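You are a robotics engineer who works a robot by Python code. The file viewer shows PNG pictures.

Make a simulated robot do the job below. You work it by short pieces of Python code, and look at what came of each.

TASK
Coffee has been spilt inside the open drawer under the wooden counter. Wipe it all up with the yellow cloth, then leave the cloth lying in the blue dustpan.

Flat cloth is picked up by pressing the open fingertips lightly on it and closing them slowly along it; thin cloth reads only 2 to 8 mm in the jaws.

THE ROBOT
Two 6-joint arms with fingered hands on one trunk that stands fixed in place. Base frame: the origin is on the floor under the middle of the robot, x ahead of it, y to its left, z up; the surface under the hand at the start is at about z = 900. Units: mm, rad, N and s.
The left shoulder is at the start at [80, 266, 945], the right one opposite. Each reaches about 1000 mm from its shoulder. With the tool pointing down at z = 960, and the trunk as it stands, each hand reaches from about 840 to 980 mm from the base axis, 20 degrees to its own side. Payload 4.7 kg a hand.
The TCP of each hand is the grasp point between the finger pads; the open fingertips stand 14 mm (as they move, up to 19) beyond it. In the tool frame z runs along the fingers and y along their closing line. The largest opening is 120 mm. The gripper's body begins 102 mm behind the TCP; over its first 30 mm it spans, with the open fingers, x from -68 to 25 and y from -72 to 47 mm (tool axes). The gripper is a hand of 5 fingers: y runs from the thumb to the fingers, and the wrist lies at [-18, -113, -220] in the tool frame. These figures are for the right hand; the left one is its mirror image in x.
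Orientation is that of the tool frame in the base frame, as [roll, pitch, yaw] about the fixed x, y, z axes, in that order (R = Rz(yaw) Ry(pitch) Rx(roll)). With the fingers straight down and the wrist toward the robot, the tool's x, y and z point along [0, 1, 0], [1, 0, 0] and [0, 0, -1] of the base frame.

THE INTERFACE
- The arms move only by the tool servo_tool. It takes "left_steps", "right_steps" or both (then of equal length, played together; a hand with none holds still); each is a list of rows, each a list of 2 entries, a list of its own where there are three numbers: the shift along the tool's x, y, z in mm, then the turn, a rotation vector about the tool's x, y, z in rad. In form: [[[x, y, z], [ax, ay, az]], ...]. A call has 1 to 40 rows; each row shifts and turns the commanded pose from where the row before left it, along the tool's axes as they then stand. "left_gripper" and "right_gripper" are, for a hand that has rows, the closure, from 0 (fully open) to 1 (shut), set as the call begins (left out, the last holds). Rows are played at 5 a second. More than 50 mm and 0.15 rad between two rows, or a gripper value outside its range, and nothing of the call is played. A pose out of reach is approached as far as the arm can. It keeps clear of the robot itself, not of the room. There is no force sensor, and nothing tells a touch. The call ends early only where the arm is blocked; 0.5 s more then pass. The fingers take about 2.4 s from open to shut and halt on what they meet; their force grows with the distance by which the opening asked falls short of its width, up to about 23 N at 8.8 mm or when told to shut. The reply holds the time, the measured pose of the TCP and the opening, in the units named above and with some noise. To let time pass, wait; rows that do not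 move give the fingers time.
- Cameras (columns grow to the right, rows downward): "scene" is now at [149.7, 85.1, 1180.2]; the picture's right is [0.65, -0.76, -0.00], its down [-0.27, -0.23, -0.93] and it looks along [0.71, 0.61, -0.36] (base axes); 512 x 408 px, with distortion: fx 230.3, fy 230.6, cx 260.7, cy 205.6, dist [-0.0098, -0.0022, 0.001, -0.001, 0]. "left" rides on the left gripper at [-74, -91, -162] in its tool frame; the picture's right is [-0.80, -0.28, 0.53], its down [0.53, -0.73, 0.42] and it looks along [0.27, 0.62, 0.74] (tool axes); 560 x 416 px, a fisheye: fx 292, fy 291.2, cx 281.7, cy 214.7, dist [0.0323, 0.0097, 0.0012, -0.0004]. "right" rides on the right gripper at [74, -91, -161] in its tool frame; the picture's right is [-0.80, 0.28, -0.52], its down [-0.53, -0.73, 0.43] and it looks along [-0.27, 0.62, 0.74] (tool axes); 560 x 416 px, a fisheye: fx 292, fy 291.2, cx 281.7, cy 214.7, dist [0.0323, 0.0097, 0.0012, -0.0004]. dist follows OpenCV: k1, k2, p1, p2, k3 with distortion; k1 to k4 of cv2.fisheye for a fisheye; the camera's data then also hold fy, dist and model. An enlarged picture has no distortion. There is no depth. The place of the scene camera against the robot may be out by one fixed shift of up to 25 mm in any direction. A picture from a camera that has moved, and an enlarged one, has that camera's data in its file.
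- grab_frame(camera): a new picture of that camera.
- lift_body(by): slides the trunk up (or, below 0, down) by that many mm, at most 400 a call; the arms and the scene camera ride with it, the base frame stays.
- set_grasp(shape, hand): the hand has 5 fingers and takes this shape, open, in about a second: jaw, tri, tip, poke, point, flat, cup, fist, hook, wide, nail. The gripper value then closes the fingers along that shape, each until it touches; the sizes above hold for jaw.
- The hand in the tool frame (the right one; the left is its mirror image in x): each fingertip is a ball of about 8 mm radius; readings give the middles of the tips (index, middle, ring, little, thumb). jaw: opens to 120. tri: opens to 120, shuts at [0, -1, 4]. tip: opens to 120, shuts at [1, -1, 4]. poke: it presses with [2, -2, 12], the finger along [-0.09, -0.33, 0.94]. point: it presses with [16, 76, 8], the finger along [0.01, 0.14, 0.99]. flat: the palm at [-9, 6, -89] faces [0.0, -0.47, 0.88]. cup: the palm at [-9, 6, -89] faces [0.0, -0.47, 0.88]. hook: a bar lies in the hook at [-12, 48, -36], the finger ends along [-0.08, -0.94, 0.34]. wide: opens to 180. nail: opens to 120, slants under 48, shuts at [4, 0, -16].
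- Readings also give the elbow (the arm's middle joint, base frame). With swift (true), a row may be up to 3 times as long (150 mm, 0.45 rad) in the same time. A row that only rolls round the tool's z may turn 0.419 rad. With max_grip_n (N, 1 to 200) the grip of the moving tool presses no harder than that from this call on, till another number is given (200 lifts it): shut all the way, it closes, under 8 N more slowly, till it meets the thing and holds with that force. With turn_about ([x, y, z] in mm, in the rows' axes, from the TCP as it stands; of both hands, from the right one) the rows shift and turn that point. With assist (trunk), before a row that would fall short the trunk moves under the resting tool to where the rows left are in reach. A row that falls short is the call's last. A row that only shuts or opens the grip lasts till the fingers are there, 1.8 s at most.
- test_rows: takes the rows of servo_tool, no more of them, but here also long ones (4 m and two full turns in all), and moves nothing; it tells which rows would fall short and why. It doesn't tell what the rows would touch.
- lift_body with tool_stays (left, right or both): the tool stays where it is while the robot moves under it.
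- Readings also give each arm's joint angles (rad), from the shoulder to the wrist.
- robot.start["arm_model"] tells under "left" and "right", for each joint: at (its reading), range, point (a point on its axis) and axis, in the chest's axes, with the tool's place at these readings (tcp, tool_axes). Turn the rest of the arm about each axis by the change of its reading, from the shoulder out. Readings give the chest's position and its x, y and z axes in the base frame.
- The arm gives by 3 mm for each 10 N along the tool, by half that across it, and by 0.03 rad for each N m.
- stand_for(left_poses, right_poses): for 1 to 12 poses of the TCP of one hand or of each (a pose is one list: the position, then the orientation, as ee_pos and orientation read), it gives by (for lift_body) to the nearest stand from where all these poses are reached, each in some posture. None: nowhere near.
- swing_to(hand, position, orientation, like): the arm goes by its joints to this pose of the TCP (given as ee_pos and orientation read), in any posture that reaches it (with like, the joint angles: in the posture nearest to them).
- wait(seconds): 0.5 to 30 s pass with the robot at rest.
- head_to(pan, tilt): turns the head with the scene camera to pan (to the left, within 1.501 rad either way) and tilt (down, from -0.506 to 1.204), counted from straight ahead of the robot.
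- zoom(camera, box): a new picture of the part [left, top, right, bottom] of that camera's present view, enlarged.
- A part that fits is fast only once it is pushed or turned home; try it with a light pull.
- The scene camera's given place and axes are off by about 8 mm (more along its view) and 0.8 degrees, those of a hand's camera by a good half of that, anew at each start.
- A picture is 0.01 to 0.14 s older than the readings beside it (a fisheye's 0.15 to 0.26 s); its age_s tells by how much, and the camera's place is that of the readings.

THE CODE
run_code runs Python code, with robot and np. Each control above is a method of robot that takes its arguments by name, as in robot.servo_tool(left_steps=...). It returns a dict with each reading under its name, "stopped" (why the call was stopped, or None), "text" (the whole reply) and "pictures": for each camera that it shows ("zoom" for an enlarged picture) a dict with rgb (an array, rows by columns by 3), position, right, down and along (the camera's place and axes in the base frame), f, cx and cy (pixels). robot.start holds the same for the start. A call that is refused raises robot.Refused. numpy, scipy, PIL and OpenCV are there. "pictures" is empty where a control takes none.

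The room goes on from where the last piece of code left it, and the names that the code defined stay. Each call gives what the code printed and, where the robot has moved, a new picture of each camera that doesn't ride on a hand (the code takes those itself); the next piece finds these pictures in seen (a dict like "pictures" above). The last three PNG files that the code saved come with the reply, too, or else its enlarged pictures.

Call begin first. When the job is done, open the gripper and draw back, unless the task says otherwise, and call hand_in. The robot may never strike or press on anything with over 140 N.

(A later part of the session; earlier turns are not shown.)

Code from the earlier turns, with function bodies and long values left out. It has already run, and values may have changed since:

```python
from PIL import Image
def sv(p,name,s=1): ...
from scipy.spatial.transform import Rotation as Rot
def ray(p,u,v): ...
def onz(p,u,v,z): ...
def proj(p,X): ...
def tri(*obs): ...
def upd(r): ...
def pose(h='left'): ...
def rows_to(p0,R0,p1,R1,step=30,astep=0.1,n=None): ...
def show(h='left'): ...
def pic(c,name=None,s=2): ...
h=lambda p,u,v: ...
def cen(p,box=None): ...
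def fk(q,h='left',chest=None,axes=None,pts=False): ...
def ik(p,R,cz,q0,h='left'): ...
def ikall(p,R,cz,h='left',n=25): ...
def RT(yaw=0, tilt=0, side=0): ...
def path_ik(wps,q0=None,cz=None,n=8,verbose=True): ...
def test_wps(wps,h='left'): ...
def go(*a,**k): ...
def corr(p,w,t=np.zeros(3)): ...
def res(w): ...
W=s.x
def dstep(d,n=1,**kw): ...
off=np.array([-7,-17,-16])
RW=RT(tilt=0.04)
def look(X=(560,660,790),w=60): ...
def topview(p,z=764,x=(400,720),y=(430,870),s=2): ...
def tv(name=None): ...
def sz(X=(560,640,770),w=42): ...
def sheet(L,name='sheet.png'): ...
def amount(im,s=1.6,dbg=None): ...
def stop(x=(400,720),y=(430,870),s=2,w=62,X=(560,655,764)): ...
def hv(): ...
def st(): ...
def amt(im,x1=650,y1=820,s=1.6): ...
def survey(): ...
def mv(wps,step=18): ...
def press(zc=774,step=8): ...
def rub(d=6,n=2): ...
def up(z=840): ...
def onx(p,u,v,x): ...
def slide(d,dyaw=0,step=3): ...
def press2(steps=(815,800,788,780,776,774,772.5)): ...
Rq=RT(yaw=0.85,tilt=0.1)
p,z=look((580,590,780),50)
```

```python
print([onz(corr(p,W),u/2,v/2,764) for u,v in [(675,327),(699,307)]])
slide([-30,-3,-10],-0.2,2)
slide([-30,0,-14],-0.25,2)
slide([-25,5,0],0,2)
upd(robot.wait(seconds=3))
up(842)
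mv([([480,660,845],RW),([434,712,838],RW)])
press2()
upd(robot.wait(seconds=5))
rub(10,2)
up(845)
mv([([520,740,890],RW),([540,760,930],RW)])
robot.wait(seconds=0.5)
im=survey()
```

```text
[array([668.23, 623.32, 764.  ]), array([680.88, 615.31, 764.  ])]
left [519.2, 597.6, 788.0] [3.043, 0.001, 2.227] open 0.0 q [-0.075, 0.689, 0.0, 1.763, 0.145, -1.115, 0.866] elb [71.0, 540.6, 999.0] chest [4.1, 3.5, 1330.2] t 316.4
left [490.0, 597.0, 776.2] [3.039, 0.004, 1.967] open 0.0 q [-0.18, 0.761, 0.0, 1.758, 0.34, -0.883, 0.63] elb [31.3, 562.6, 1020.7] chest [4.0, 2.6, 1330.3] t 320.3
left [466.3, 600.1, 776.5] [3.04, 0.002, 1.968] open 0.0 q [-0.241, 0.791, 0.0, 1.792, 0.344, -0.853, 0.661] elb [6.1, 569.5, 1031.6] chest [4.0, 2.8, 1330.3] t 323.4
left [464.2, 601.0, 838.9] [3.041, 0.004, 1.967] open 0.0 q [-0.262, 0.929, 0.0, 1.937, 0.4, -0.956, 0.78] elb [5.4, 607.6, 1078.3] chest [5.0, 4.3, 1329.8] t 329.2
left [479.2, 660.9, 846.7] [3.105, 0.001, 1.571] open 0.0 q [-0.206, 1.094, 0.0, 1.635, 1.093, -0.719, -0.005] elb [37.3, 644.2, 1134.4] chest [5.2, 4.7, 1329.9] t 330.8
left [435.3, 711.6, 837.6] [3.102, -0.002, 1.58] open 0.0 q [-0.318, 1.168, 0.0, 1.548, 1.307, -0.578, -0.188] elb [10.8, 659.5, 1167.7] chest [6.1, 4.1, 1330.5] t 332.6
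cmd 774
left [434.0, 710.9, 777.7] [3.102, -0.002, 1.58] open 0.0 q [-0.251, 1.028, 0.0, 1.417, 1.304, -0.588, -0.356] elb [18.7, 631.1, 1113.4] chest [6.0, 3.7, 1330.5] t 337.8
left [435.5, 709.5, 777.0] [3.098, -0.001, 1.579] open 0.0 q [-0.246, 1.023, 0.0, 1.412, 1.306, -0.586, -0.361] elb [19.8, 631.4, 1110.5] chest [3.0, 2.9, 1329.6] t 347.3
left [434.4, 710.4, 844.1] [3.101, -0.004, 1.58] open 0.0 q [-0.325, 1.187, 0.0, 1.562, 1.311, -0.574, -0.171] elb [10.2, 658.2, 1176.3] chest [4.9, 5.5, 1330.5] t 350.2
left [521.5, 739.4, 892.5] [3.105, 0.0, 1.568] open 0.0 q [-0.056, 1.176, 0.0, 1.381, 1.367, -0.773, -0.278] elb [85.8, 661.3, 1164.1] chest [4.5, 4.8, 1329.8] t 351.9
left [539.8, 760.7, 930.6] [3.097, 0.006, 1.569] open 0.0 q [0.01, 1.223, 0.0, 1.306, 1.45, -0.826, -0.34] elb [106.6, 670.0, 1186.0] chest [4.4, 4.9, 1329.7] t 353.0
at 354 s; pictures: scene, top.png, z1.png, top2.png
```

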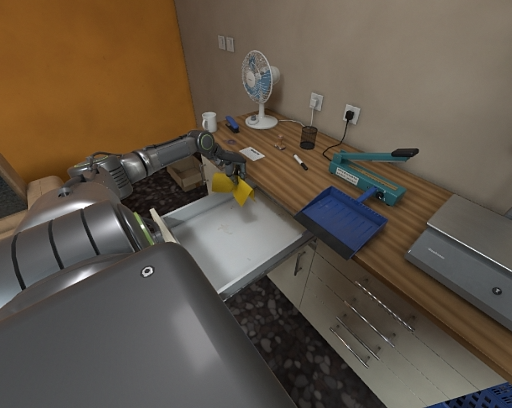

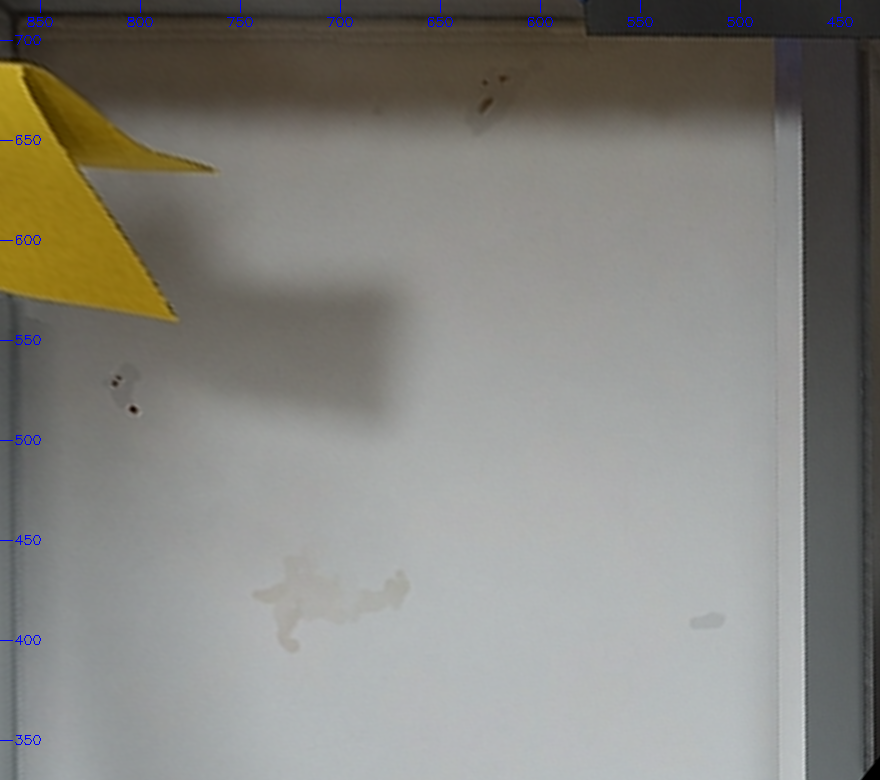

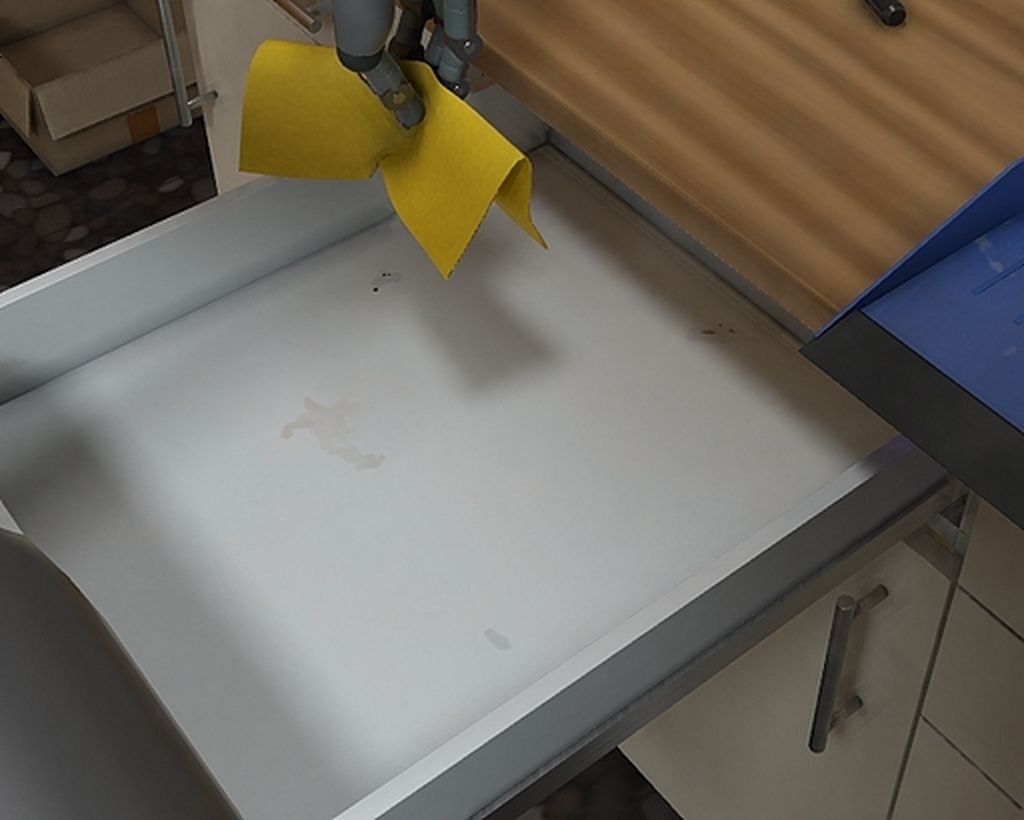

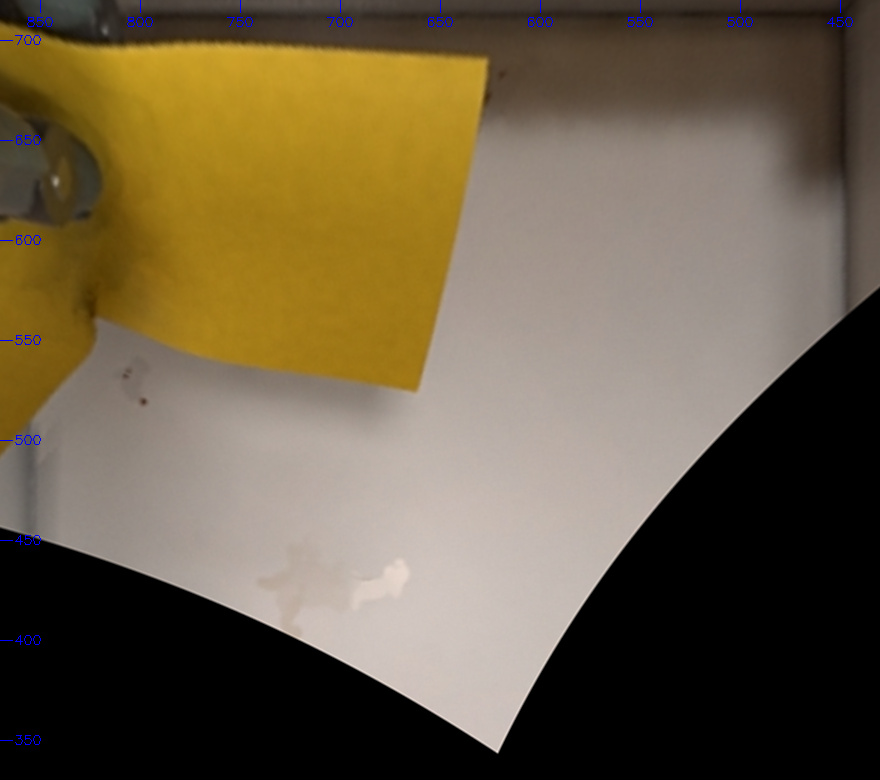

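```python
mv([([538,750,840],RW)])
press2()
slide([-70,0,0],0,2.5)
slide([-65,-5,0],0,3)
upd(robot.wait(seconds=2))
up(845)
Rs=RT(yaw=1.3,tilt=0.03)
w=[([470,700,850],RW),([490,680,845],Rs),([530,660,832],Rs),([591,657,830],Rs),([591,657,792],Rs),([580,605,792],Rs),([500,600,792],RT(yaw=0.6,tilt=0.03))]
print(test_wps(w).split('\n')[0]);path_ik(w,n=1)
```

```text
left [536.8, 752.1, 837.4] [3.099, -0.004, 1.568] open 0.0 q [0.04, 1.052, 0.0, 1.19, 1.356, -0.775, -0.463] elb [115.3, 637.9, 1122.1] chest [4.3, 4.8, 1329.8] t 355.3
cmd 776
left [535.6, 750.5, 778.7] [3.1, -0.005, 1.57] open 0.0 q [0.087, 0.953, 0.0, 1.035, 1.375, -0.735, -0.628] elb [134.6, 612.9, 1084.8] chest [4.3, 4.6, 1329.8] t 359.9
left [467.9, 749.8, 778.1] [3.098, -0.004, 1.569] open 0.0 q [-0.115, 1.018, 0.0, 1.204, 1.457, -0.649, -0.586] elb [60.8, 630.4, 1105.8] chest [2.8, 4.0, 1330.7] t 366.0
left [401.9, 745.9, 776.9] [3.098, -0.004, 1.569] open 0.0 q [-0.302, 1.073, 0.0, 1.335, 1.546, -0.546, -0.585] elb [5.2, 642.8, 1129.6] chest [2.5, 4.1, 1330.7] t 370.9
left [398.8, 745.3, 845.4] [3.099, -0.005, 1.569] open 0.0 q [-0.41, 1.244, 0.0, 1.499, 1.564, -0.492, -0.396] elb [-10.1, 669.1, 1204.1] chest [3.7, 4.9, 1330.1] t 375.7
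every row is in reach
[470. 700. 850.] [-0.21  1.14  0.    1.53  1.26 -0.67 -0.16] 0.0 [  37.  656. 1150.]
[490. 680. 845.] [ 0.03  0.83  0.    1.72  0.17 -1.57  1.37] 0.0 [ 114.  583. 1043.]
[530. 660. 832.] [ 0.13  0.73  0.    1.63  0.08 -1.58  1.32] 0.0 [ 154.  552. 1020.]
[591. 657. 830.] [ 0.27  0.67  0.    1.44  0.02 -1.53  1.26] 0.0 [ 216.  527. 1019.]
[591. 657. 792.] [ 0.27  0.63  0.    1.36 -0.03 -1.44  1.27] 0.0 [ 216.  512. 1008.]
[580. 605. 792.] [ 0.24  0.55  0.    1.49 -0.1  -1.54  1.28] 0.0 [204. 486. 985.]
[500. 600. 792.] [-0.1   0.75  0.    1.77  0.28 -1.12  0.8 ] 0.0 [  64.  559. 1016.]
at 376 s; pictures: scene
```

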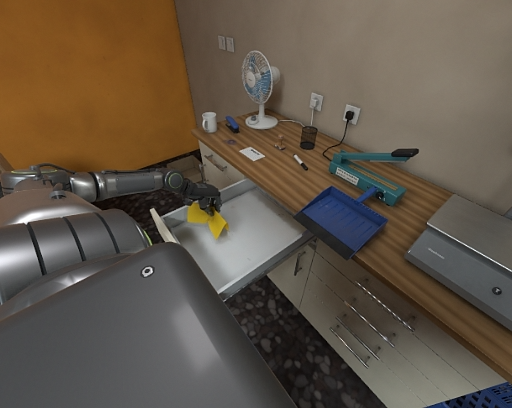

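```python
mv(w[:3],step=15)
mv([([588,657,830],Rs)],step=10)
p,z=look((610,620,830),55)
```

```text
left [472.6, 700.1, 850.3] [3.102, -0.002, 1.568] open 0.0 q [-0.218, 1.145, 0.0, 1.539, 1.251, -0.667, -0.15] elb [31.1, 654.2, 1156.1] chest [4.3, 4.7, 1330.1] t 377.4
left [489.1, 680.9, 843.1] [3.114, -0.002, 2.876] open 0.0 q [0.019, 0.836, 0.0, 1.73, 0.175, -1.578, 1.384] elb [107.7, 584.4, 1042.7] chest [2.7, 4.2, 1330.8] t 380.9
left [531.1, 658.9, 833.1] [3.115, -0.003, 2.875] open 0.0 q [0.124, 0.74, 0.0, 1.644, 0.087, -1.593, 1.325] elb [148.4, 553.5, 1019.2] chest [4.7, 1.7, 1329.5] t 382.2
left [584.9, 658.4, 830.4] [3.11, 0.0, 2.864] open 0.0 q [0.251, 0.684, 0.0, 1.48, 0.028, -1.539, 1.265] elb [206.2, 530.1, 1021.7] chest [4.8, 1.8, 1329.5] t 384.0
at 385 s; pictures: scene, l.png, z1.png
```

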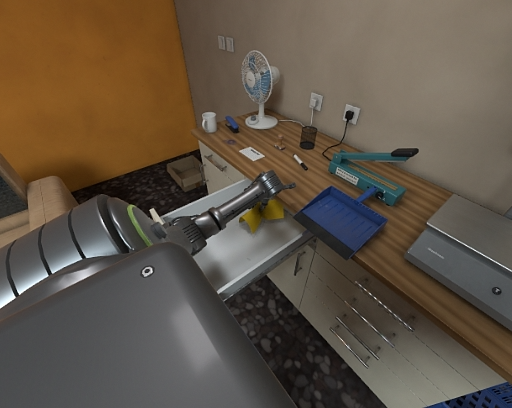

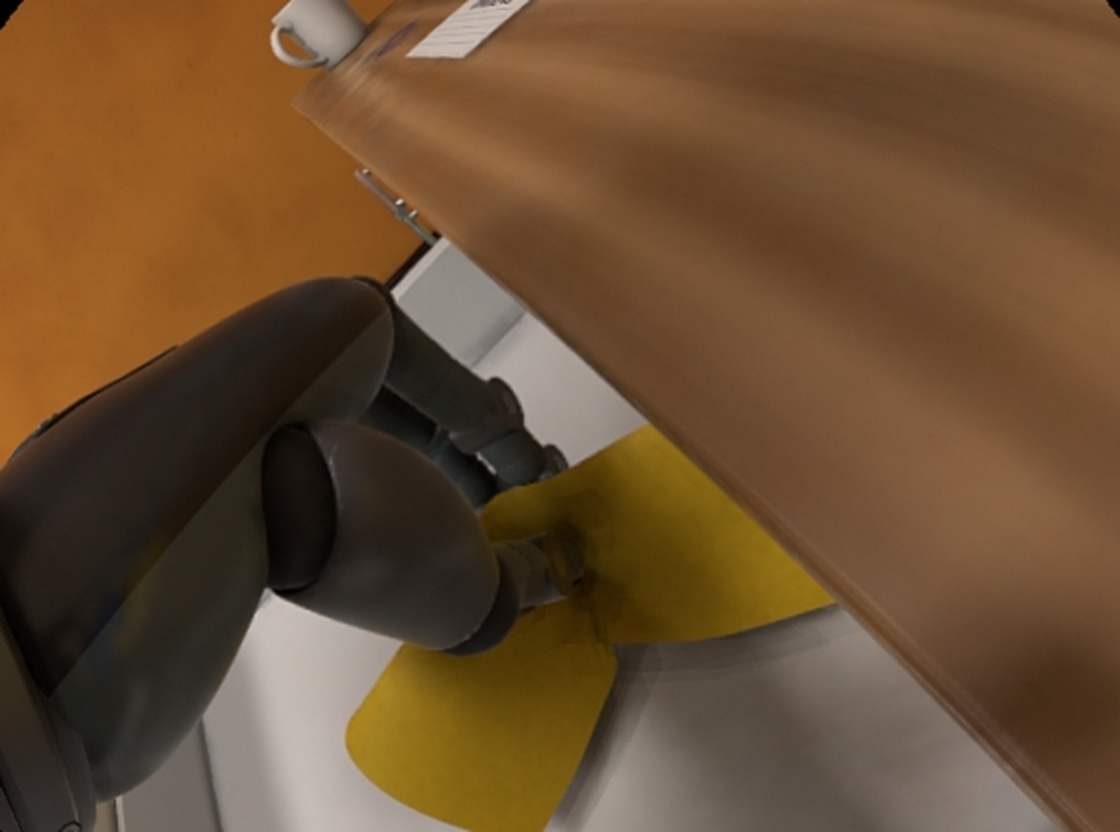

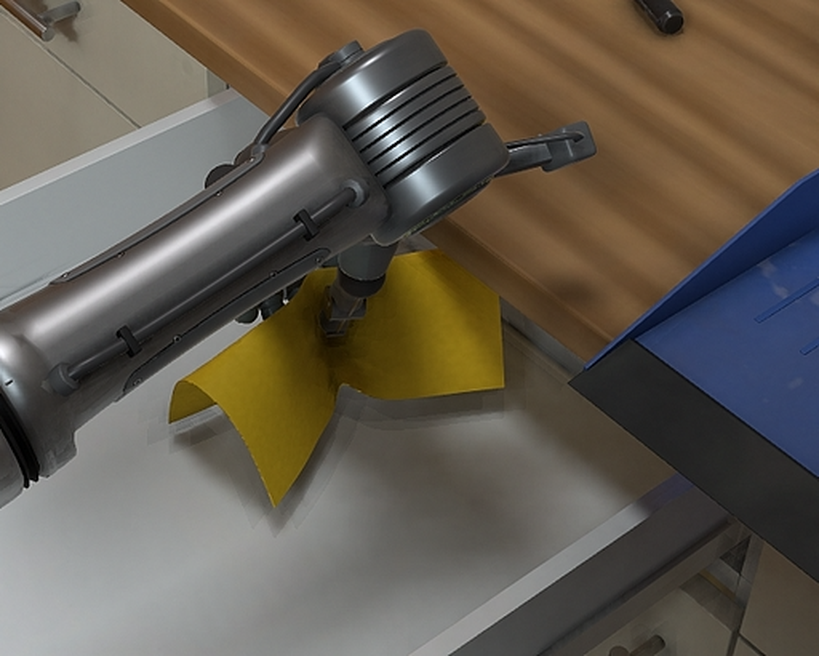

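```python
z=dict(z);z['position']=z['position']+off;k=z['rgb'].shape[1]/819
for zz in (770,778): print(onz(z,504*k,387*k,zz)+[4,0,0])
print(onz(z,499*k,295*k,850))
pc=corr(p,W);p0,R0=pose()
# index knuckle clearance: counter edge vs. finger in hand picture
print(onz(pc,440/2,240/2,880),onz(pc,830/2,600/2,880))
for yaw in (1.5,):
    Rs=RT(yaw=yaw,tilt=0.03)
    w=[([592,668,828],Rs),([594,668,790],Rs),([594,612,790],Rs),([560,600,790],RT(yaw=1.0,tilt=0.03)),([500,600,790],RT(yaw=0.6,tilt=0.03))]
    print(test_wps(w).split('\n')[0]);path_ik(w,n=1)
    for P_,R_ in w[:4]:
        print('cam',np.array(P_)+R_.apply([-74,-91,-162]),'idx',np.array(P_)+R_.apply([-25,40,-90]),'thumb',np.array(P_)+R_.apply([-28,-40,-100]))
```

```text
[669.01 593.8  770.  ]
[663.09 588.17 778.  ]
[655.16 595.02 850.  ]
[633.05 775.61 880.  ] [634.56 569.15 880.  ]
every row is in reach
[592. 668. 828.] [ 0.34  0.66  0.    1.35 -0.03 -1.62  1.4 ] 0.0 [ 240.  519. 1024.]
[594. 668. 790.] [ 0.34  0.61  0.    1.25 -0.07 -1.52  1.41] 0.0 [ 243.  504. 1014.]
[594. 612. 790.] [ 0.32  0.53  0.    1.36 -0.15 -1.62  1.43] 0.0 [241. 474. 993.]
[560. 600. 790.] [ 0.12  0.61  0.    1.61  0.02 -1.38  1.07] 0.0 [153. 510. 985.]
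[500. 600. 790.] [-0.1   0.75  0.    1.76  0.28 -1.12  0.8 ] 0.0 [  64.  559. 1015.]
cam [659.04 567.19 987.2 ] idx [619.57 703.42 919.16] thumb [616.89 623.15 926.76]
cam [661.04 567.19 949.2 ] idx [621.57 703.42 881.16] thumb [618.89 623.15 888.76]
cam [661.04 511.19 949.2 ] idx [621.57 647.42 881.16] thumb [618.89 567.15 888.76]
cam [570.5  479.39 949.2 ] idx [601.18 617.86 881.16] thumb [560.34 548.7  888.76]
at 385 s; pictures: scene
```

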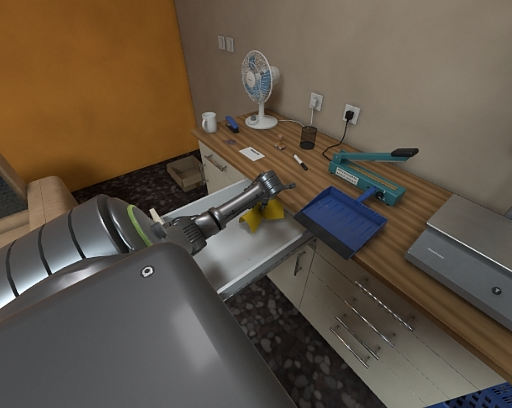

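```python
Rs=RT(yaw=1.5,tilt=0.03)
mv([([586,688,828],Rs),([593,688,826],Rs)],step=10)
dstep([0,0,-35],n=8);show()
slide([0,-74,0],0,2)
upd(robot.wait(seconds=2))
slide([-34,-10,0],-0.5,2)
slide([-60,0,0],-0.4,2.5)
upd(robot.wait(seconds=2))
up(845)
mv([([520,700,890],RW),([540,760,930],RW)])
robot.wait(seconds=0.5)
im=survey()
```

```text
left [586.2, 688.4, 829.0] [3.111, 0.003, 3.07] open 0.0 q [0.316, 0.693, 0.0, 1.349, 0.005, -1.592, 1.4] elb [230.8, 530.9, 1033.6] chest [4.8, 1.8, 1329.5] t 385.8
left [593.7, 689.0, 823.5] [3.117, 0.0, 3.073] open 0.0 q [0.337, 0.684, 0.0, 1.311, 0.0, -1.578, 1.393] elb [242.3, 526.2, 1032.7] chest [4.9, 1.8, 1329.5] t 387.3
left [594.6, 687.4, 789.7] [3.119, 0.0, 3.072] open 0.0 q [0.339, 0.648, 0.0, 1.223, -0.037, -1.492, 1.405] elb [240.1, 514.4, 1021.2] chest [5.0, 1.8, 1329.5] t 389.4
left [594.6, 614.5, 788.8] [3.117, 0.0, 3.073] open 0.0 q [0.316, 0.538, 0.0, 1.374, -0.141, -1.623, 1.429] elb [236.7, 476.7, 995.4] chest [4.9, 1.4, 1329.5] t 397.3
left [560.0, 604.5, 787.3] [3.118, -0.002, 2.57] open 0.0 q [0.112, 0.616, 0.0, 1.614, 0.033, -1.379, 1.073] elb [150.3, 512.8, 988.6] chest [4.3, 1.6, 1329.5] t 404.7
left [498.5, 604.9, 787.7] [3.12, -0.005, 2.174] open 0.0 q [-0.101, 0.752, 0.0, 1.761, 0.279, -1.117, 0.803] elb [65.0, 556.0, 1014.3] chest [4.3, 3.2, 1330.4] t 409.9
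left [499.8, 604.1, 843.0] [3.119, -0.006, 2.176] open 0.0 q [-0.101, 0.857, 0.0, 1.881, 0.358, -1.223, 0.869] elb [63.1, 589.6, 1053.0] chest [4.5, 3.2, 1330.3] t 414.6
left [516.7, 699.8, 890.7] [3.097, 0.004, 1.567] open 0.0 q [-0.103, 1.166, 0.0, 1.518, 1.251, -0.759, -0.12] elb [73.2, 660.0, 1161.7] chest [4.4, 5.6, 1328.7] t 416.7
left [543.7, 759.4, 929.9] [3.098, -0.003, 1.567] open 0.0 q [0.019, 1.218, 0.0, 1.312, 1.426, -0.831, -0.326] elb [109.8, 668.5, 1184.5] chest [5.9, 4.5, 1330.3] t 418.1
at 419 s; pictures: scene, top.png, z1.png, top2.png
```

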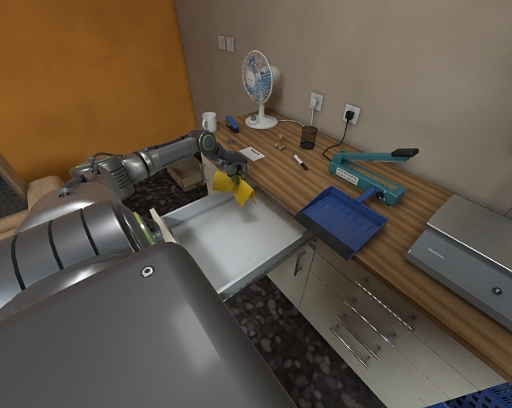

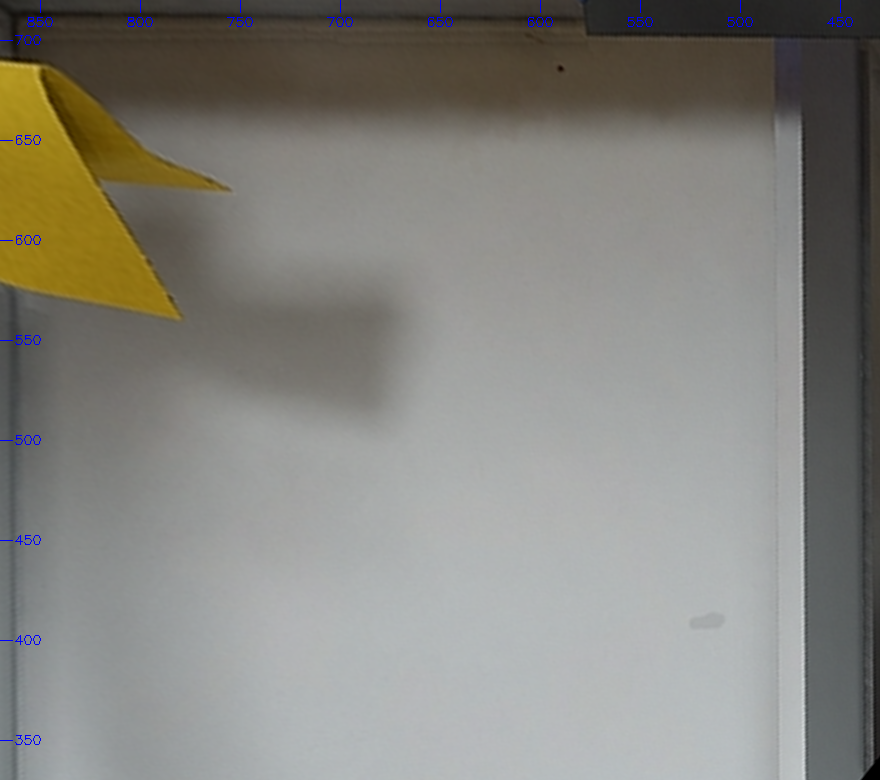

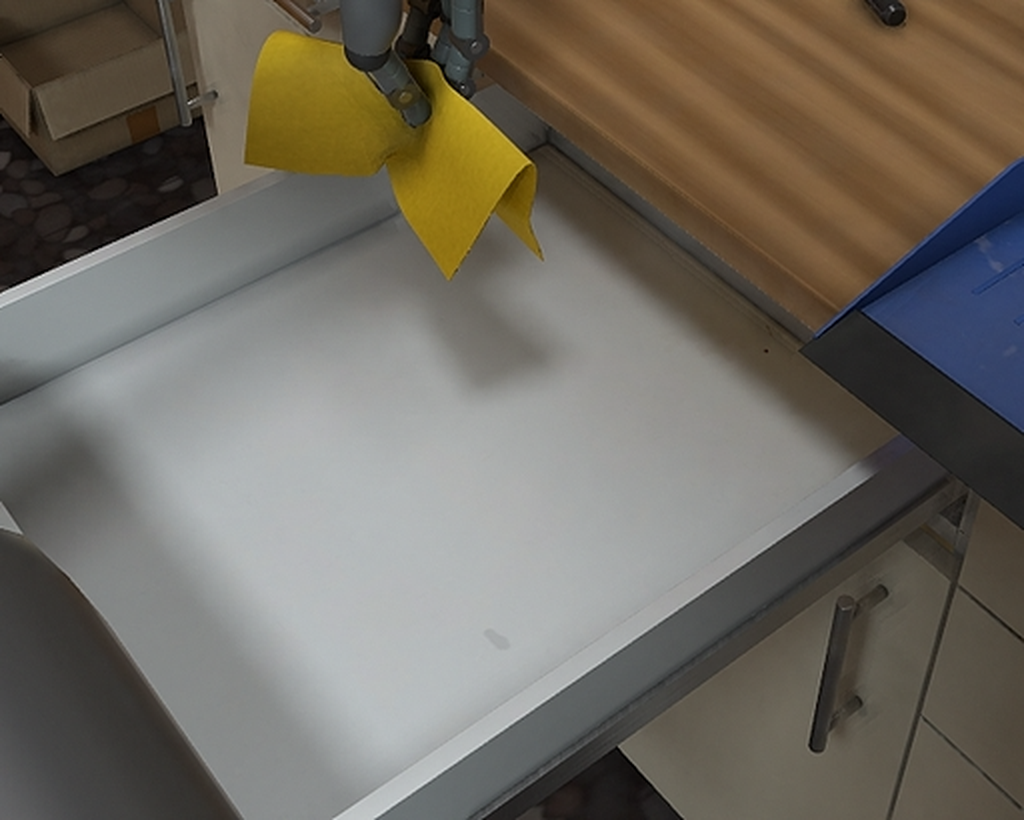

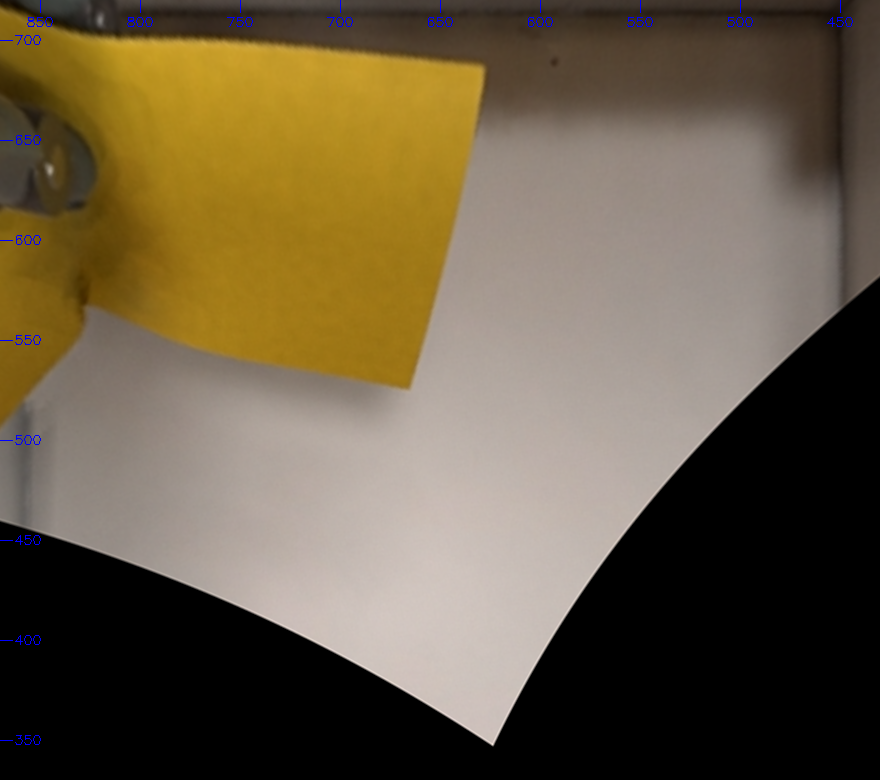

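```python
Rl=Rot.from_euler('y',-0.2)*RT(yaw=1.5,tilt=0.03)
w=[([500,700,870],RW),([490,680,850],RT(yaw=1.3,tilt=0.03)),([505,670,840],Rl),([515,668,803],Rl),([599,668,802],Rl),([599,668,784],Rl),([599,608,784],Rl),([560,600,786],RT(yaw=1.0,tilt=0.03))]
print(test_wps(w).split('\n')[0]);path_ik(w,n=1)
for P_,R_ in w[4:]:
    print('cam',np.array(P_)+R_.apply([-74,-91,-162]),'idx',np.array(P_)+R_.apply([-25,40,-70]),'thumb',np.array(P_)+R_.apply([-28,-40,-80]))
```

```text
every row is in reach
[500. 700. 870.] [-0.13  1.14  0.    1.5   1.24 -0.74 -0.15] 0.0 [  62.  656. 1149.]
[490. 680. 850.] [ 0.03  0.84  0.    1.73  0.18 -1.58  1.38] 0.0 [ 114.  586. 1046.]
[505. 670. 840.] [ 0.02  0.78  0.    1.74  0.09 -1.55  1.65] 0.0 [ 110.  568. 1027.]
[515. 668. 803.] [ 0.04  0.71  0.    1.64  0.02 -1.47  1.63] 0.0 [ 119.  546. 1007.]
[599. 668. 802.] [ 0.24  0.64  0.    1.39 -0.04 -1.41  1.56] 0.0 [ 204.  518. 1007.]
[599. 668. 784.] [ 0.24  0.62  0.    1.34 -0.06 -1.37  1.56] 0.0 [ 205.  511. 1003.]
[599. 608. 784.] [ 0.23  0.53  0.    1.46 -0.16 -1.47  1.57] 0.0 [203. 477. 979.]
[560. 600. 786.] [ 0.12  0.6   0.    1.6   0.02 -1.37  1.07] 0.0 [153. 508. 984.]
cam [633.07 567.19 971.34] idx [611.93 704.02 877.24] thumb [607.79 623.74 884.15]
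cam [633.07 567.19 953.34] idx [611.93 704.02 859.24] thumb [607.79 623.74 866.15]
cam [633.07 507.19 953.34] idx [611.93 644.02 859.24] thumb [607.79 563.74 866.15]
cam [570.5  479.39 945.2 ] idx [601.5  618.37 857.17] thumb [560.66 549.21 864.76]
at 419 s; pictures: scene
```

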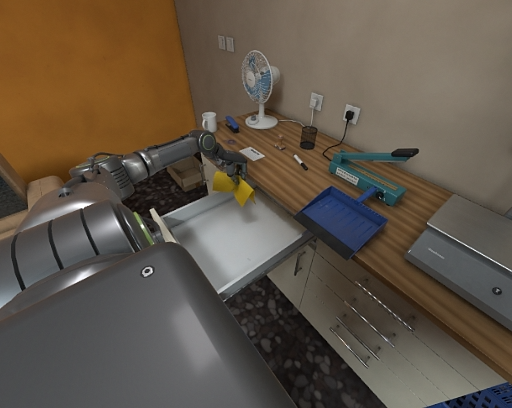

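```python
mv(w[:3],step=15); mv(w[3:5],step=8)
dstep([0,0,-17],n=6);show()
slide([0,-35,0],0,2)
p,z=look((640,610,800),50)
slide([0,-24,0],0,2)
upd(robot.wait(seconds=2))
mv([([560,602,786],RT(yaw=1.0,tilt=0.03)),([500,600,786],RT(yaw=0.6,tilt=0.03))],step=3)
up(845)
mv([([520,700,890],RW),([540,760,930],RW)])
robot.wait(seconds=0.5)
im=survey()
```

```text
left [500.3, 699.6, 869.7] [3.105, 0.001, 1.577] open 0.0 q [-0.141, 1.145, 0.0, 1.52, 1.229, -0.73, -0.12] elb [61.1, 657.4, 1152.5] chest [4.7, 3.6, 1329.9] t 420.7
left [487.6, 680.9, 851.3] [3.11, -0.001, 2.867] open 0.0 q [0.014, 0.85, 0.0, 1.747, 0.187, -1.585, 1.386] elb [108.9, 590.4, 1050.1] chest [5.6, 3.1, 1330.8] t 423.9
left [506.4, 669.9, 838.5] [3.093, 0.199, 3.07] open 0.0 q [0.01, 0.78, 0.0, 1.745, 0.082, -1.553, 1.656] elb [106.4, 565.7, 1027.9] chest [5.4, 3.1, 1330.8] t 425.0
left [515.0, 667.1, 803.0] [3.1, 0.206, 3.069] open 0.0 q [0.026, 0.717, 0.0, 1.653, 0.028, -1.471, 1.642] elb [112.9, 547.9, 1009.1] chest [5.5, 3.0, 1330.8] t 426.6
left [598.1, 669.2, 801.9] [3.098, 0.196, 3.07] open 0.0 q [0.232, 0.651, 0.0, 1.412, -0.033, -1.426, 1.56] elb [197.4, 520.6, 1007.5] chest [6.3, 3.4, 1329.9] t 429.3
left [596.7, 671.7, 785.6] [3.097, 0.198, 3.071] open 0.0 q [0.23, 0.634, 0.0, 1.368, -0.052, -1.381, 1.567] elb [195.5, 517.1, 1004.9] chest [6.0, 3.5, 1329.9] t 430.9
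left [597.7, 637.5, 784.8] [3.097, 0.198, 3.071] open 0.0 q [0.225, 0.579, 0.0, 1.431, -0.106, -1.44, 1.573] elb [195.9, 497.4, 990.5] chest [6.0, 3.3, 1329.9] t 435.3
left [596.2, 609.8, 785.8] [3.097, 0.198, 3.071] open 0.0 q [0.22, 0.538, 0.0, 1.484, -0.148, -1.487, 1.573] elb [199.0, 480.0, 978.9] chest [6.0, 3.2, 1329.9] t 438.2
left [559.4, 603.3, 787.1] [3.112, 0.004, 2.573] open 0.0 q [0.11, 0.611, 0.0, 1.614, 0.024, -1.37, 1.08] elb [150.4, 511.5, 984.8] chest [6.3, 3.1, 1329.7] t 443.3
left [502.2, 602.5, 786.4] [3.114, -0.006, 2.166] open 0.0 q [-0.096, 0.744, 0.0, 1.756, 0.274, -1.114, 0.791] elb [63.7, 557.0, 1015.8] chest [5.8, 3.3, 1329.7] t 447.7
left [498.7, 601.2, 846.5] [3.118, -0.009, 2.166] open 0.0 q [-0.099, 0.857, 0.0, 1.892, 0.354, -1.229, 0.866] elb [65.6, 591.8, 1049.4] chest [6.1, 3.4, 1329.7] t 450.5
left [519.6, 698.3, 887.6] [3.095, 0.005, 1.577] open 0.0 q [-0.098, 1.155, 0.0, 1.515, 1.232, -0.761, -0.106] elb [70.2, 659.0, 1155.8] chest [5.0, 5.5, 1330.1] t 452.4
left [542.0, 762.2, 929.6] [3.103, 0.002, 1.571] open 0.0 q [0.023, 1.218, 0.0, 1.297, 1.436, -0.836, -0.34] elb [108.5, 669.0, 1183.3] chest [5.2, 5.7, 1330.1] t 454.2
at 455 s; pictures: scene, top.png, z1.png, top2.png
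```

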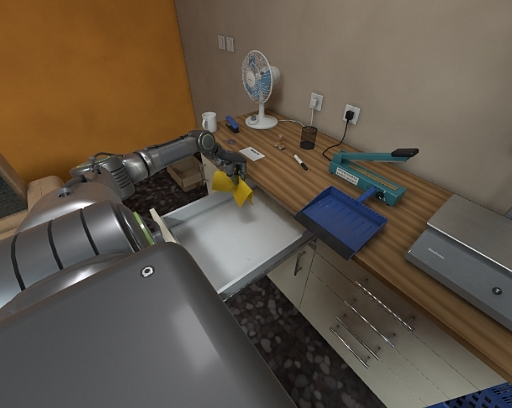

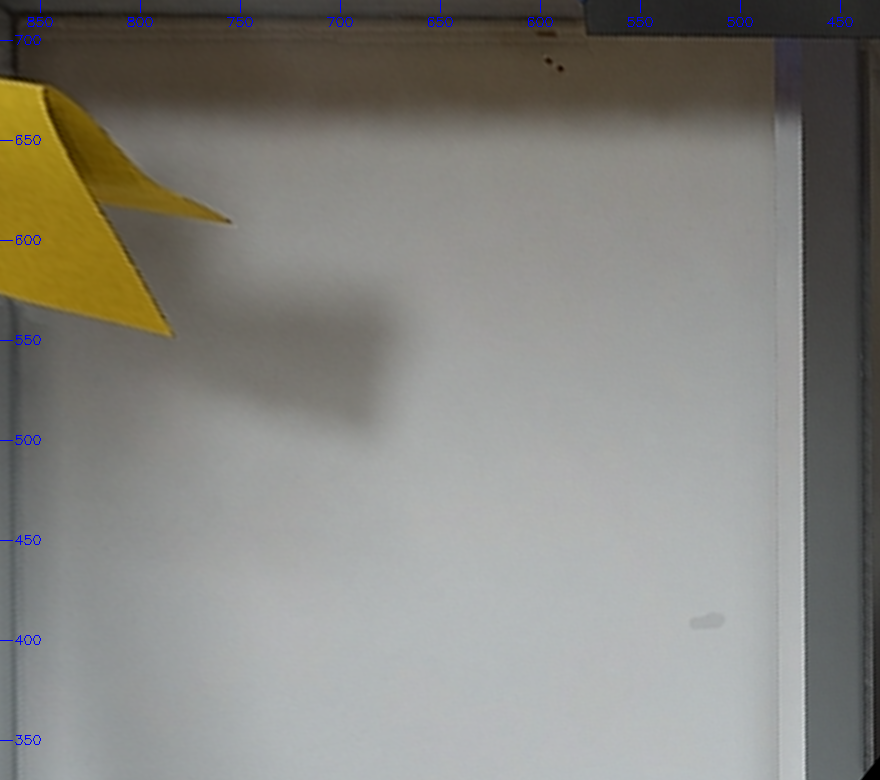

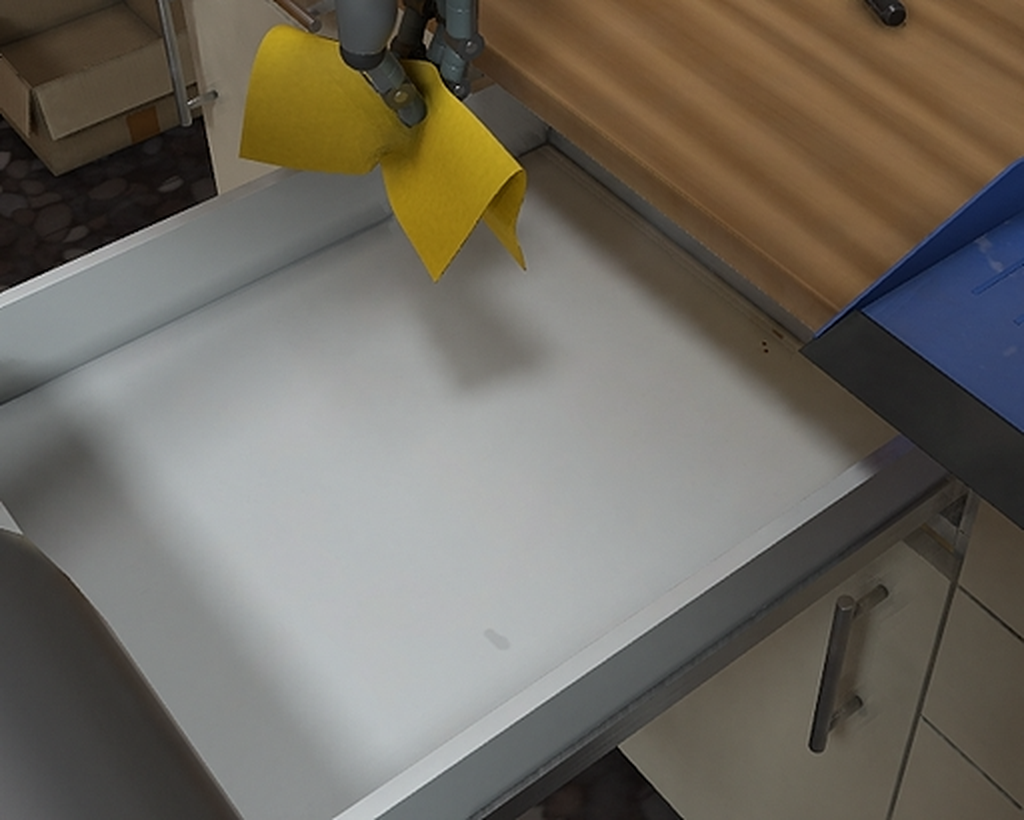

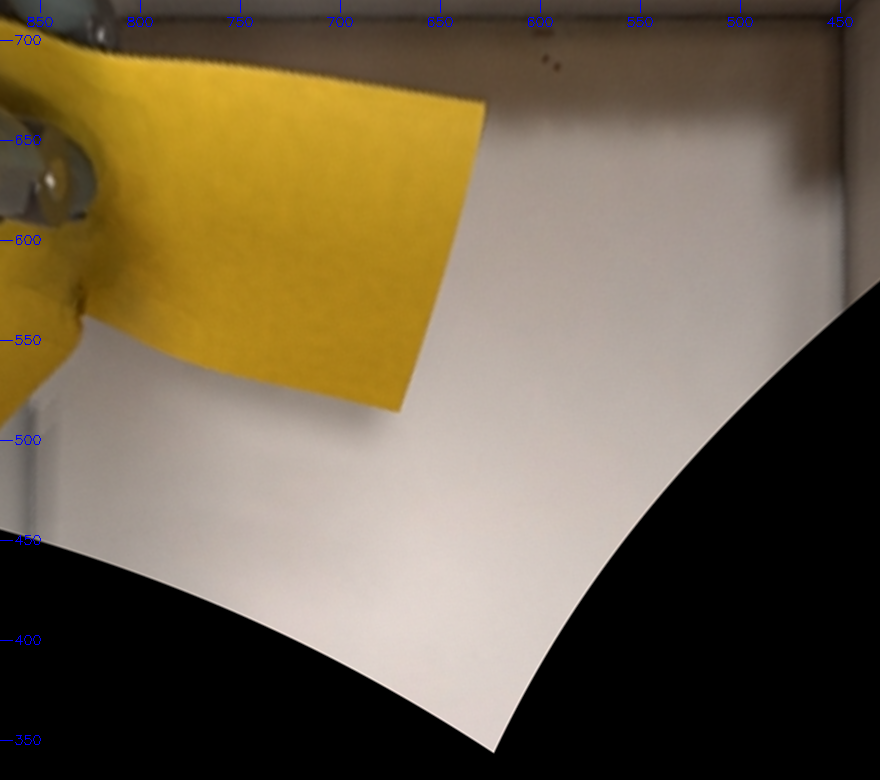

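```python
sv(z,'z1.png',2); sv(p,'l.png',2)
S_=pic('scene');c=proj(S_,np.array([690,596,764])-off)[0]
zz_=robot.zoom(camera='scene',box=[int(c[0]-25),int(c[1]-20),int(c[0]+25),int(c[1]+20)])['pictures']['zoom']
a=zz_['rgb'].astype(float);Image.fromarray(np.clip(a*1.9,0,255).astype(np.uint8)).resize((900,720)).save('z2.png')
```

```text
at 455 s; pictures: z1.png, l.png, z2.png
```

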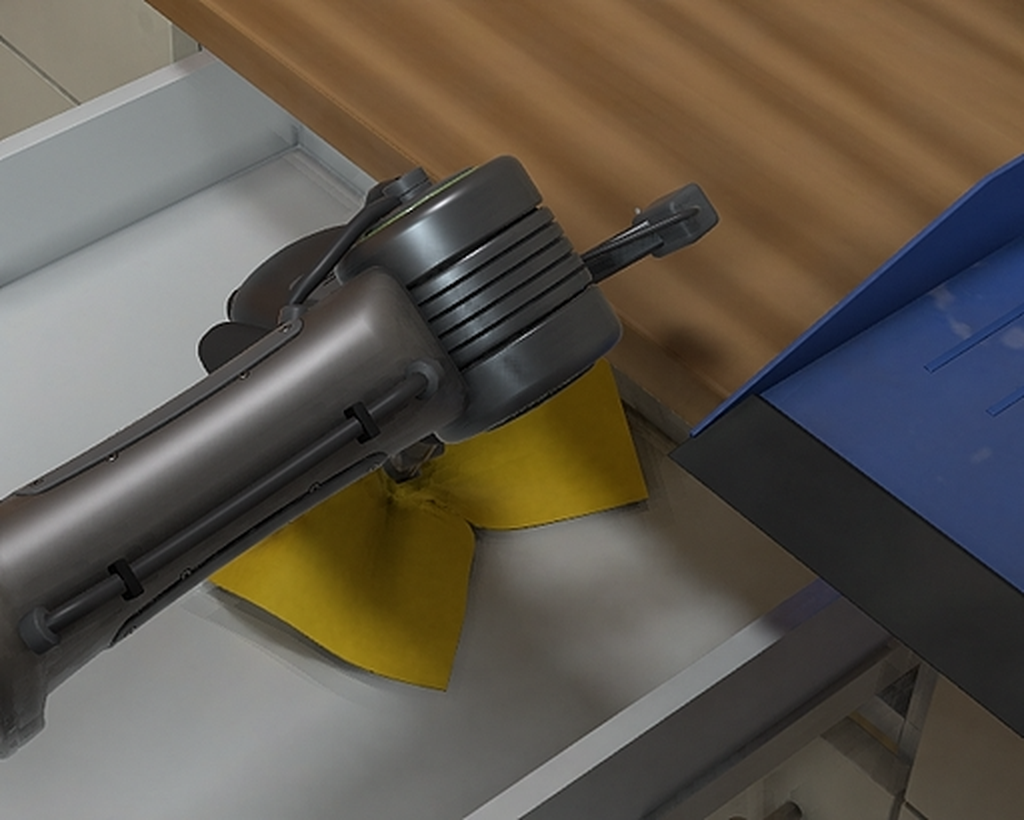

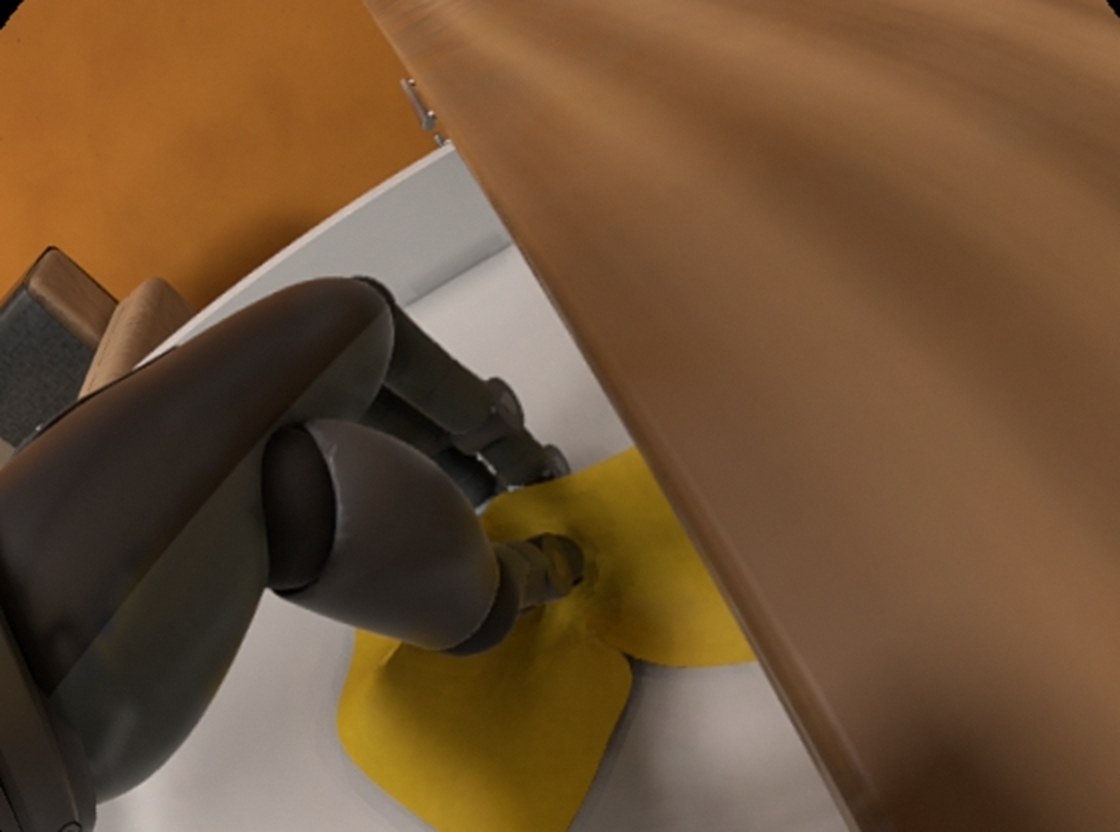

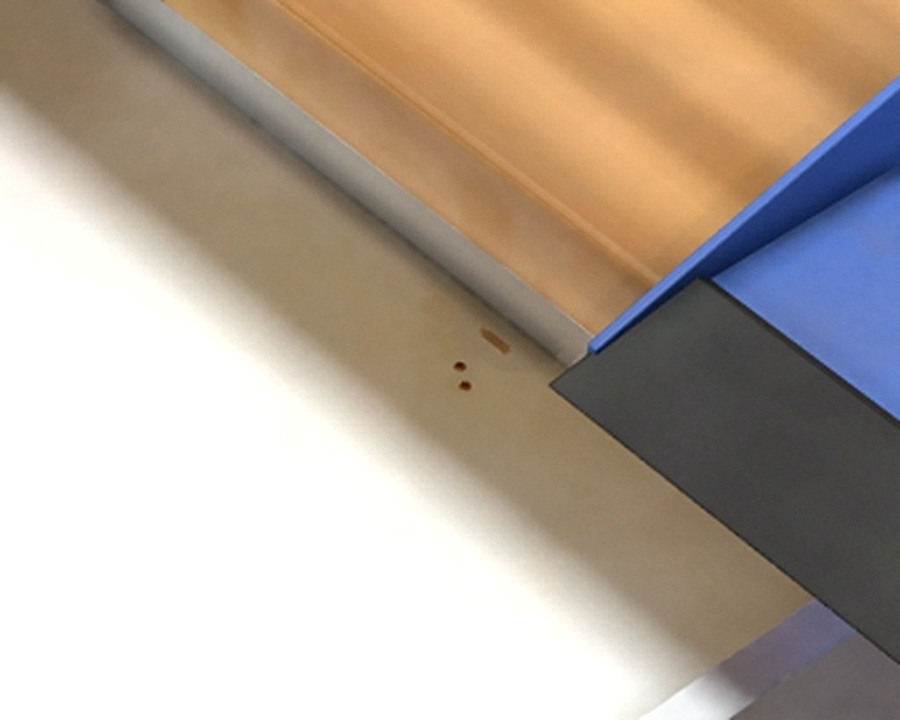

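```python
z_=dict(z);z_['position']=z['position']+off
print('thumb corner',onz(z_,324,249,765),'end edge',[onz(z_,305,180,zz) for zz in (780,800,815)])
z2=dict(zz_);z2['position']=zz_['position']+off;k=512/900
for u,v in [(460,367),(465,386),(484,333),(508,349),(540,345)]: print(onz(z2,u*k,v*k,764))
for yaw in (1.8,1.9):
    Rl=Rot.from_euler('y',-0.24)*RT(yaw=yaw,tilt=0.0)
    w=[([500,700,870],RW),([490,680,850],RT(yaw=1.3,tilt=0.03)),([505,680,840],Rl),([515,675,806],Rl),([594,672,804],Rl),([605,668,783],Rl),([605,600,783],Rl),([570,600,785],Rot.from_euler('y',-0.1)*RT(yaw=1.4,tilt=0.03))]
    print(test_wps(w).split('\n')[0]);path_ik(w[4:],n=1,q0=np.array([0.24,0.64,0,1.39,-0.04,-1.41,1.56]))
    for P_,R_ in w[4:]:
        print('cam',np.array(P_)+R_.apply([-74,-91,-162]),'thumb',np.array(P_)+R_.apply([-26,-40,-70]),np.array(P_)+R_.apply([-20,-72,-105]),'wrist',np.array(P_)+R_.apply([18,-113,-220]))
```

```text
thumb corner [675.99 561.36 765.  ] end edge [array([713.03, 626.59, 780.  ]), array([696.71, 611.4 , 800.  ]), array([684.47, 600.01, 815.  ])]
[689.8  595.28 764.  ]
[685.99 589.41 764.  ]
[703.4 600.6 764. ]
[704.11 592.4  764.  ]
[711.63 588.31 764.  ]
every row is in reach
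[594. 672. 804.] [ 0.29  0.65  0.    1.33  0.02 -1.55  1.8 ] 0.0 [ 224.  519. 1017.]
[605. 668. 783.] [ 0.32  0.62  0.    1.25 -0.02 -1.49  1.8 ] 0.0 [ 237.  506. 1012.]
[605. 600. 783.] [ 0.31  0.51  0.    1.38 -0.12 -1.61  1.82] 0.0 [234. 469. 986.]
[570. 600. 785.] [ 0.19  0.53  0.    1.54 -0.14 -1.53  1.44] 0.0 [184. 481. 975.]
cam [645.57 600.19 983.4 ] thumb [610.78 638.95 880.17] [603.85 606.43 914.51] wrist [ 549.62  557.87 1019.63]
cam [656.57 596.19 962.4 ] thumb [621.78 634.95 859.17] [614.85 602.43 893.51] wrist [560.62 553.87 998.63]
cam [656.57 528.19 962.4 ] thumb [621.78 566.95 859.17] [614.85 534.43 893.51] wrist [560.62 485.87 998.63]
cam [610.46 493.   949.06] thumb [581.51 554.11 855.27] [566.64 522.58 887.97] wrist [510.52 485.25 996.63]
every row is in reach
[594. 672. 804.] [ 0.32  0.65  0.    1.3   0.03 -1.6   1.87] 0.0 [ 236.  517. 1020.]
[605. 668. 783.] [ 0.35  0.61  0.    1.21 -0.01 -1.54  1.87] 0.0 [ 249.  503. 1016.]
[605. 600. 783.] [ 0.33  0.51  0.    1.34 -0.11 -1.66  1.9 ] 0.0 [245. 467. 991.]
[570. 600. 785.] [ 0.19  0.53  0.    1.54 -0.14 -1.53  1.44] 0.0 [184. 481. 975.]
cam [652.09 609.81 985.  ] thumb [613.82 642.55 880.92] [610.03 610.33 916.02] wrist [ 560.64  559.25 1022.33]
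cam [663.09 605.81 964.  ] thumb [624.82 638.55 859.92] [621.03 606.33 895.02] wrist [ 571.64  555.25 1001.33]
cam [663.09 537.81 964.  ] thumb [624.82 570.55 859.92] [621.03 538.33 895.02] wrist [ 571.64  487.25 1001.33]
cam [610.46 493.   949.06] thumb [581.51 554.11 855.27] [566.64 522.58 887.97] wrist [510.52 485.25 996.63]
at 455 s; pictures: scene
```

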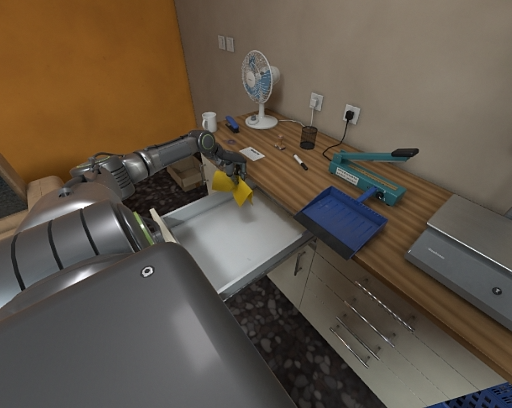

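```python
Rl=Rot.from_euler('y',-0.24)*RT(yaw=1.85,tilt=0.0)
mv([([500,700,870],RW),([490,680,850],RT(yaw=1.3,tilt=0.03)),([505,680,840],Rl)],step=15)
mv([([515,675,806],Rl),([592,672,804],Rl)],step=8)
mv([([598,670,786],Rl),([605,668,784],Rl)],step=4)
p,z=look((650,620,800),45);sv(z,'za.png',1.6)
```

```text
left [500.6, 699.2, 872.7] [3.103, 0.0, 1.562] open 0.0 q [-0.143, 1.15, 0.0, 1.524, 1.244, -0.73, -0.138] elb [60.1, 654.8, 1153.6] chest [4.7, 5.5, 1330.1] t 456.6
left [489.3, 679.8, 847.4] [3.113, 0.001, 2.877] open 0.0 q [0.019, 0.84, 0.0, 1.74, 0.176, -1.587, 1.388] elb [112.3, 585.5, 1045.7] chest [5.4, 2.9, 1329.4] t 460.1
left [505.4, 679.6, 840.5] [-3.08, 0.227, -2.863] open 0.0 q [0.086, 0.791, 0.0, 1.665, 0.168, -1.712, 1.92] elb [137.6, 569.7, 1034.3] chest [5.6, 2.8, 1329.4] t 461.9
left [516.8, 675.6, 804.7] [-3.079, 0.238, -2.854] open 0.0 q [0.106, 0.723, 0.0, 1.571, 0.098, -1.635, 1.908] elb [145.1, 551.5, 1013.9] chest [5.7, 2.7, 1329.4] t 463.5
left [589.4, 671.4, 804.5] [-3.075, 0.234, -2.855] open 0.0 q [0.286, 0.658, 0.0, 1.358, 0.026, -1.595, 1.843] elb [219.1, 521.3, 1016.6] chest [5.1, 3.6, 1330.7] t 465.9
left [599.7, 670.3, 787.3] [-3.07, 0.225, -2.853] open 0.0 q [0.316, 0.632, 0.0, 1.274, 0.007, -1.545, 1.834] elb [232.6, 510.8, 1016.4] chest [5.1, 3.6, 1330.7] t 467.6
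left [603.1, 666.3, 784.5] [-3.074, 0.233, -2.856] open 0.0 q [0.323, 0.62, 0.0, 1.262, -0.01, -1.536, 1.838] elb [235.9, 507.5, 1016.1] chest [5.1, 3.5, 1330.7] t 468.4
at 469 s; pictures: scene, l.png, z1.png, za.png
```

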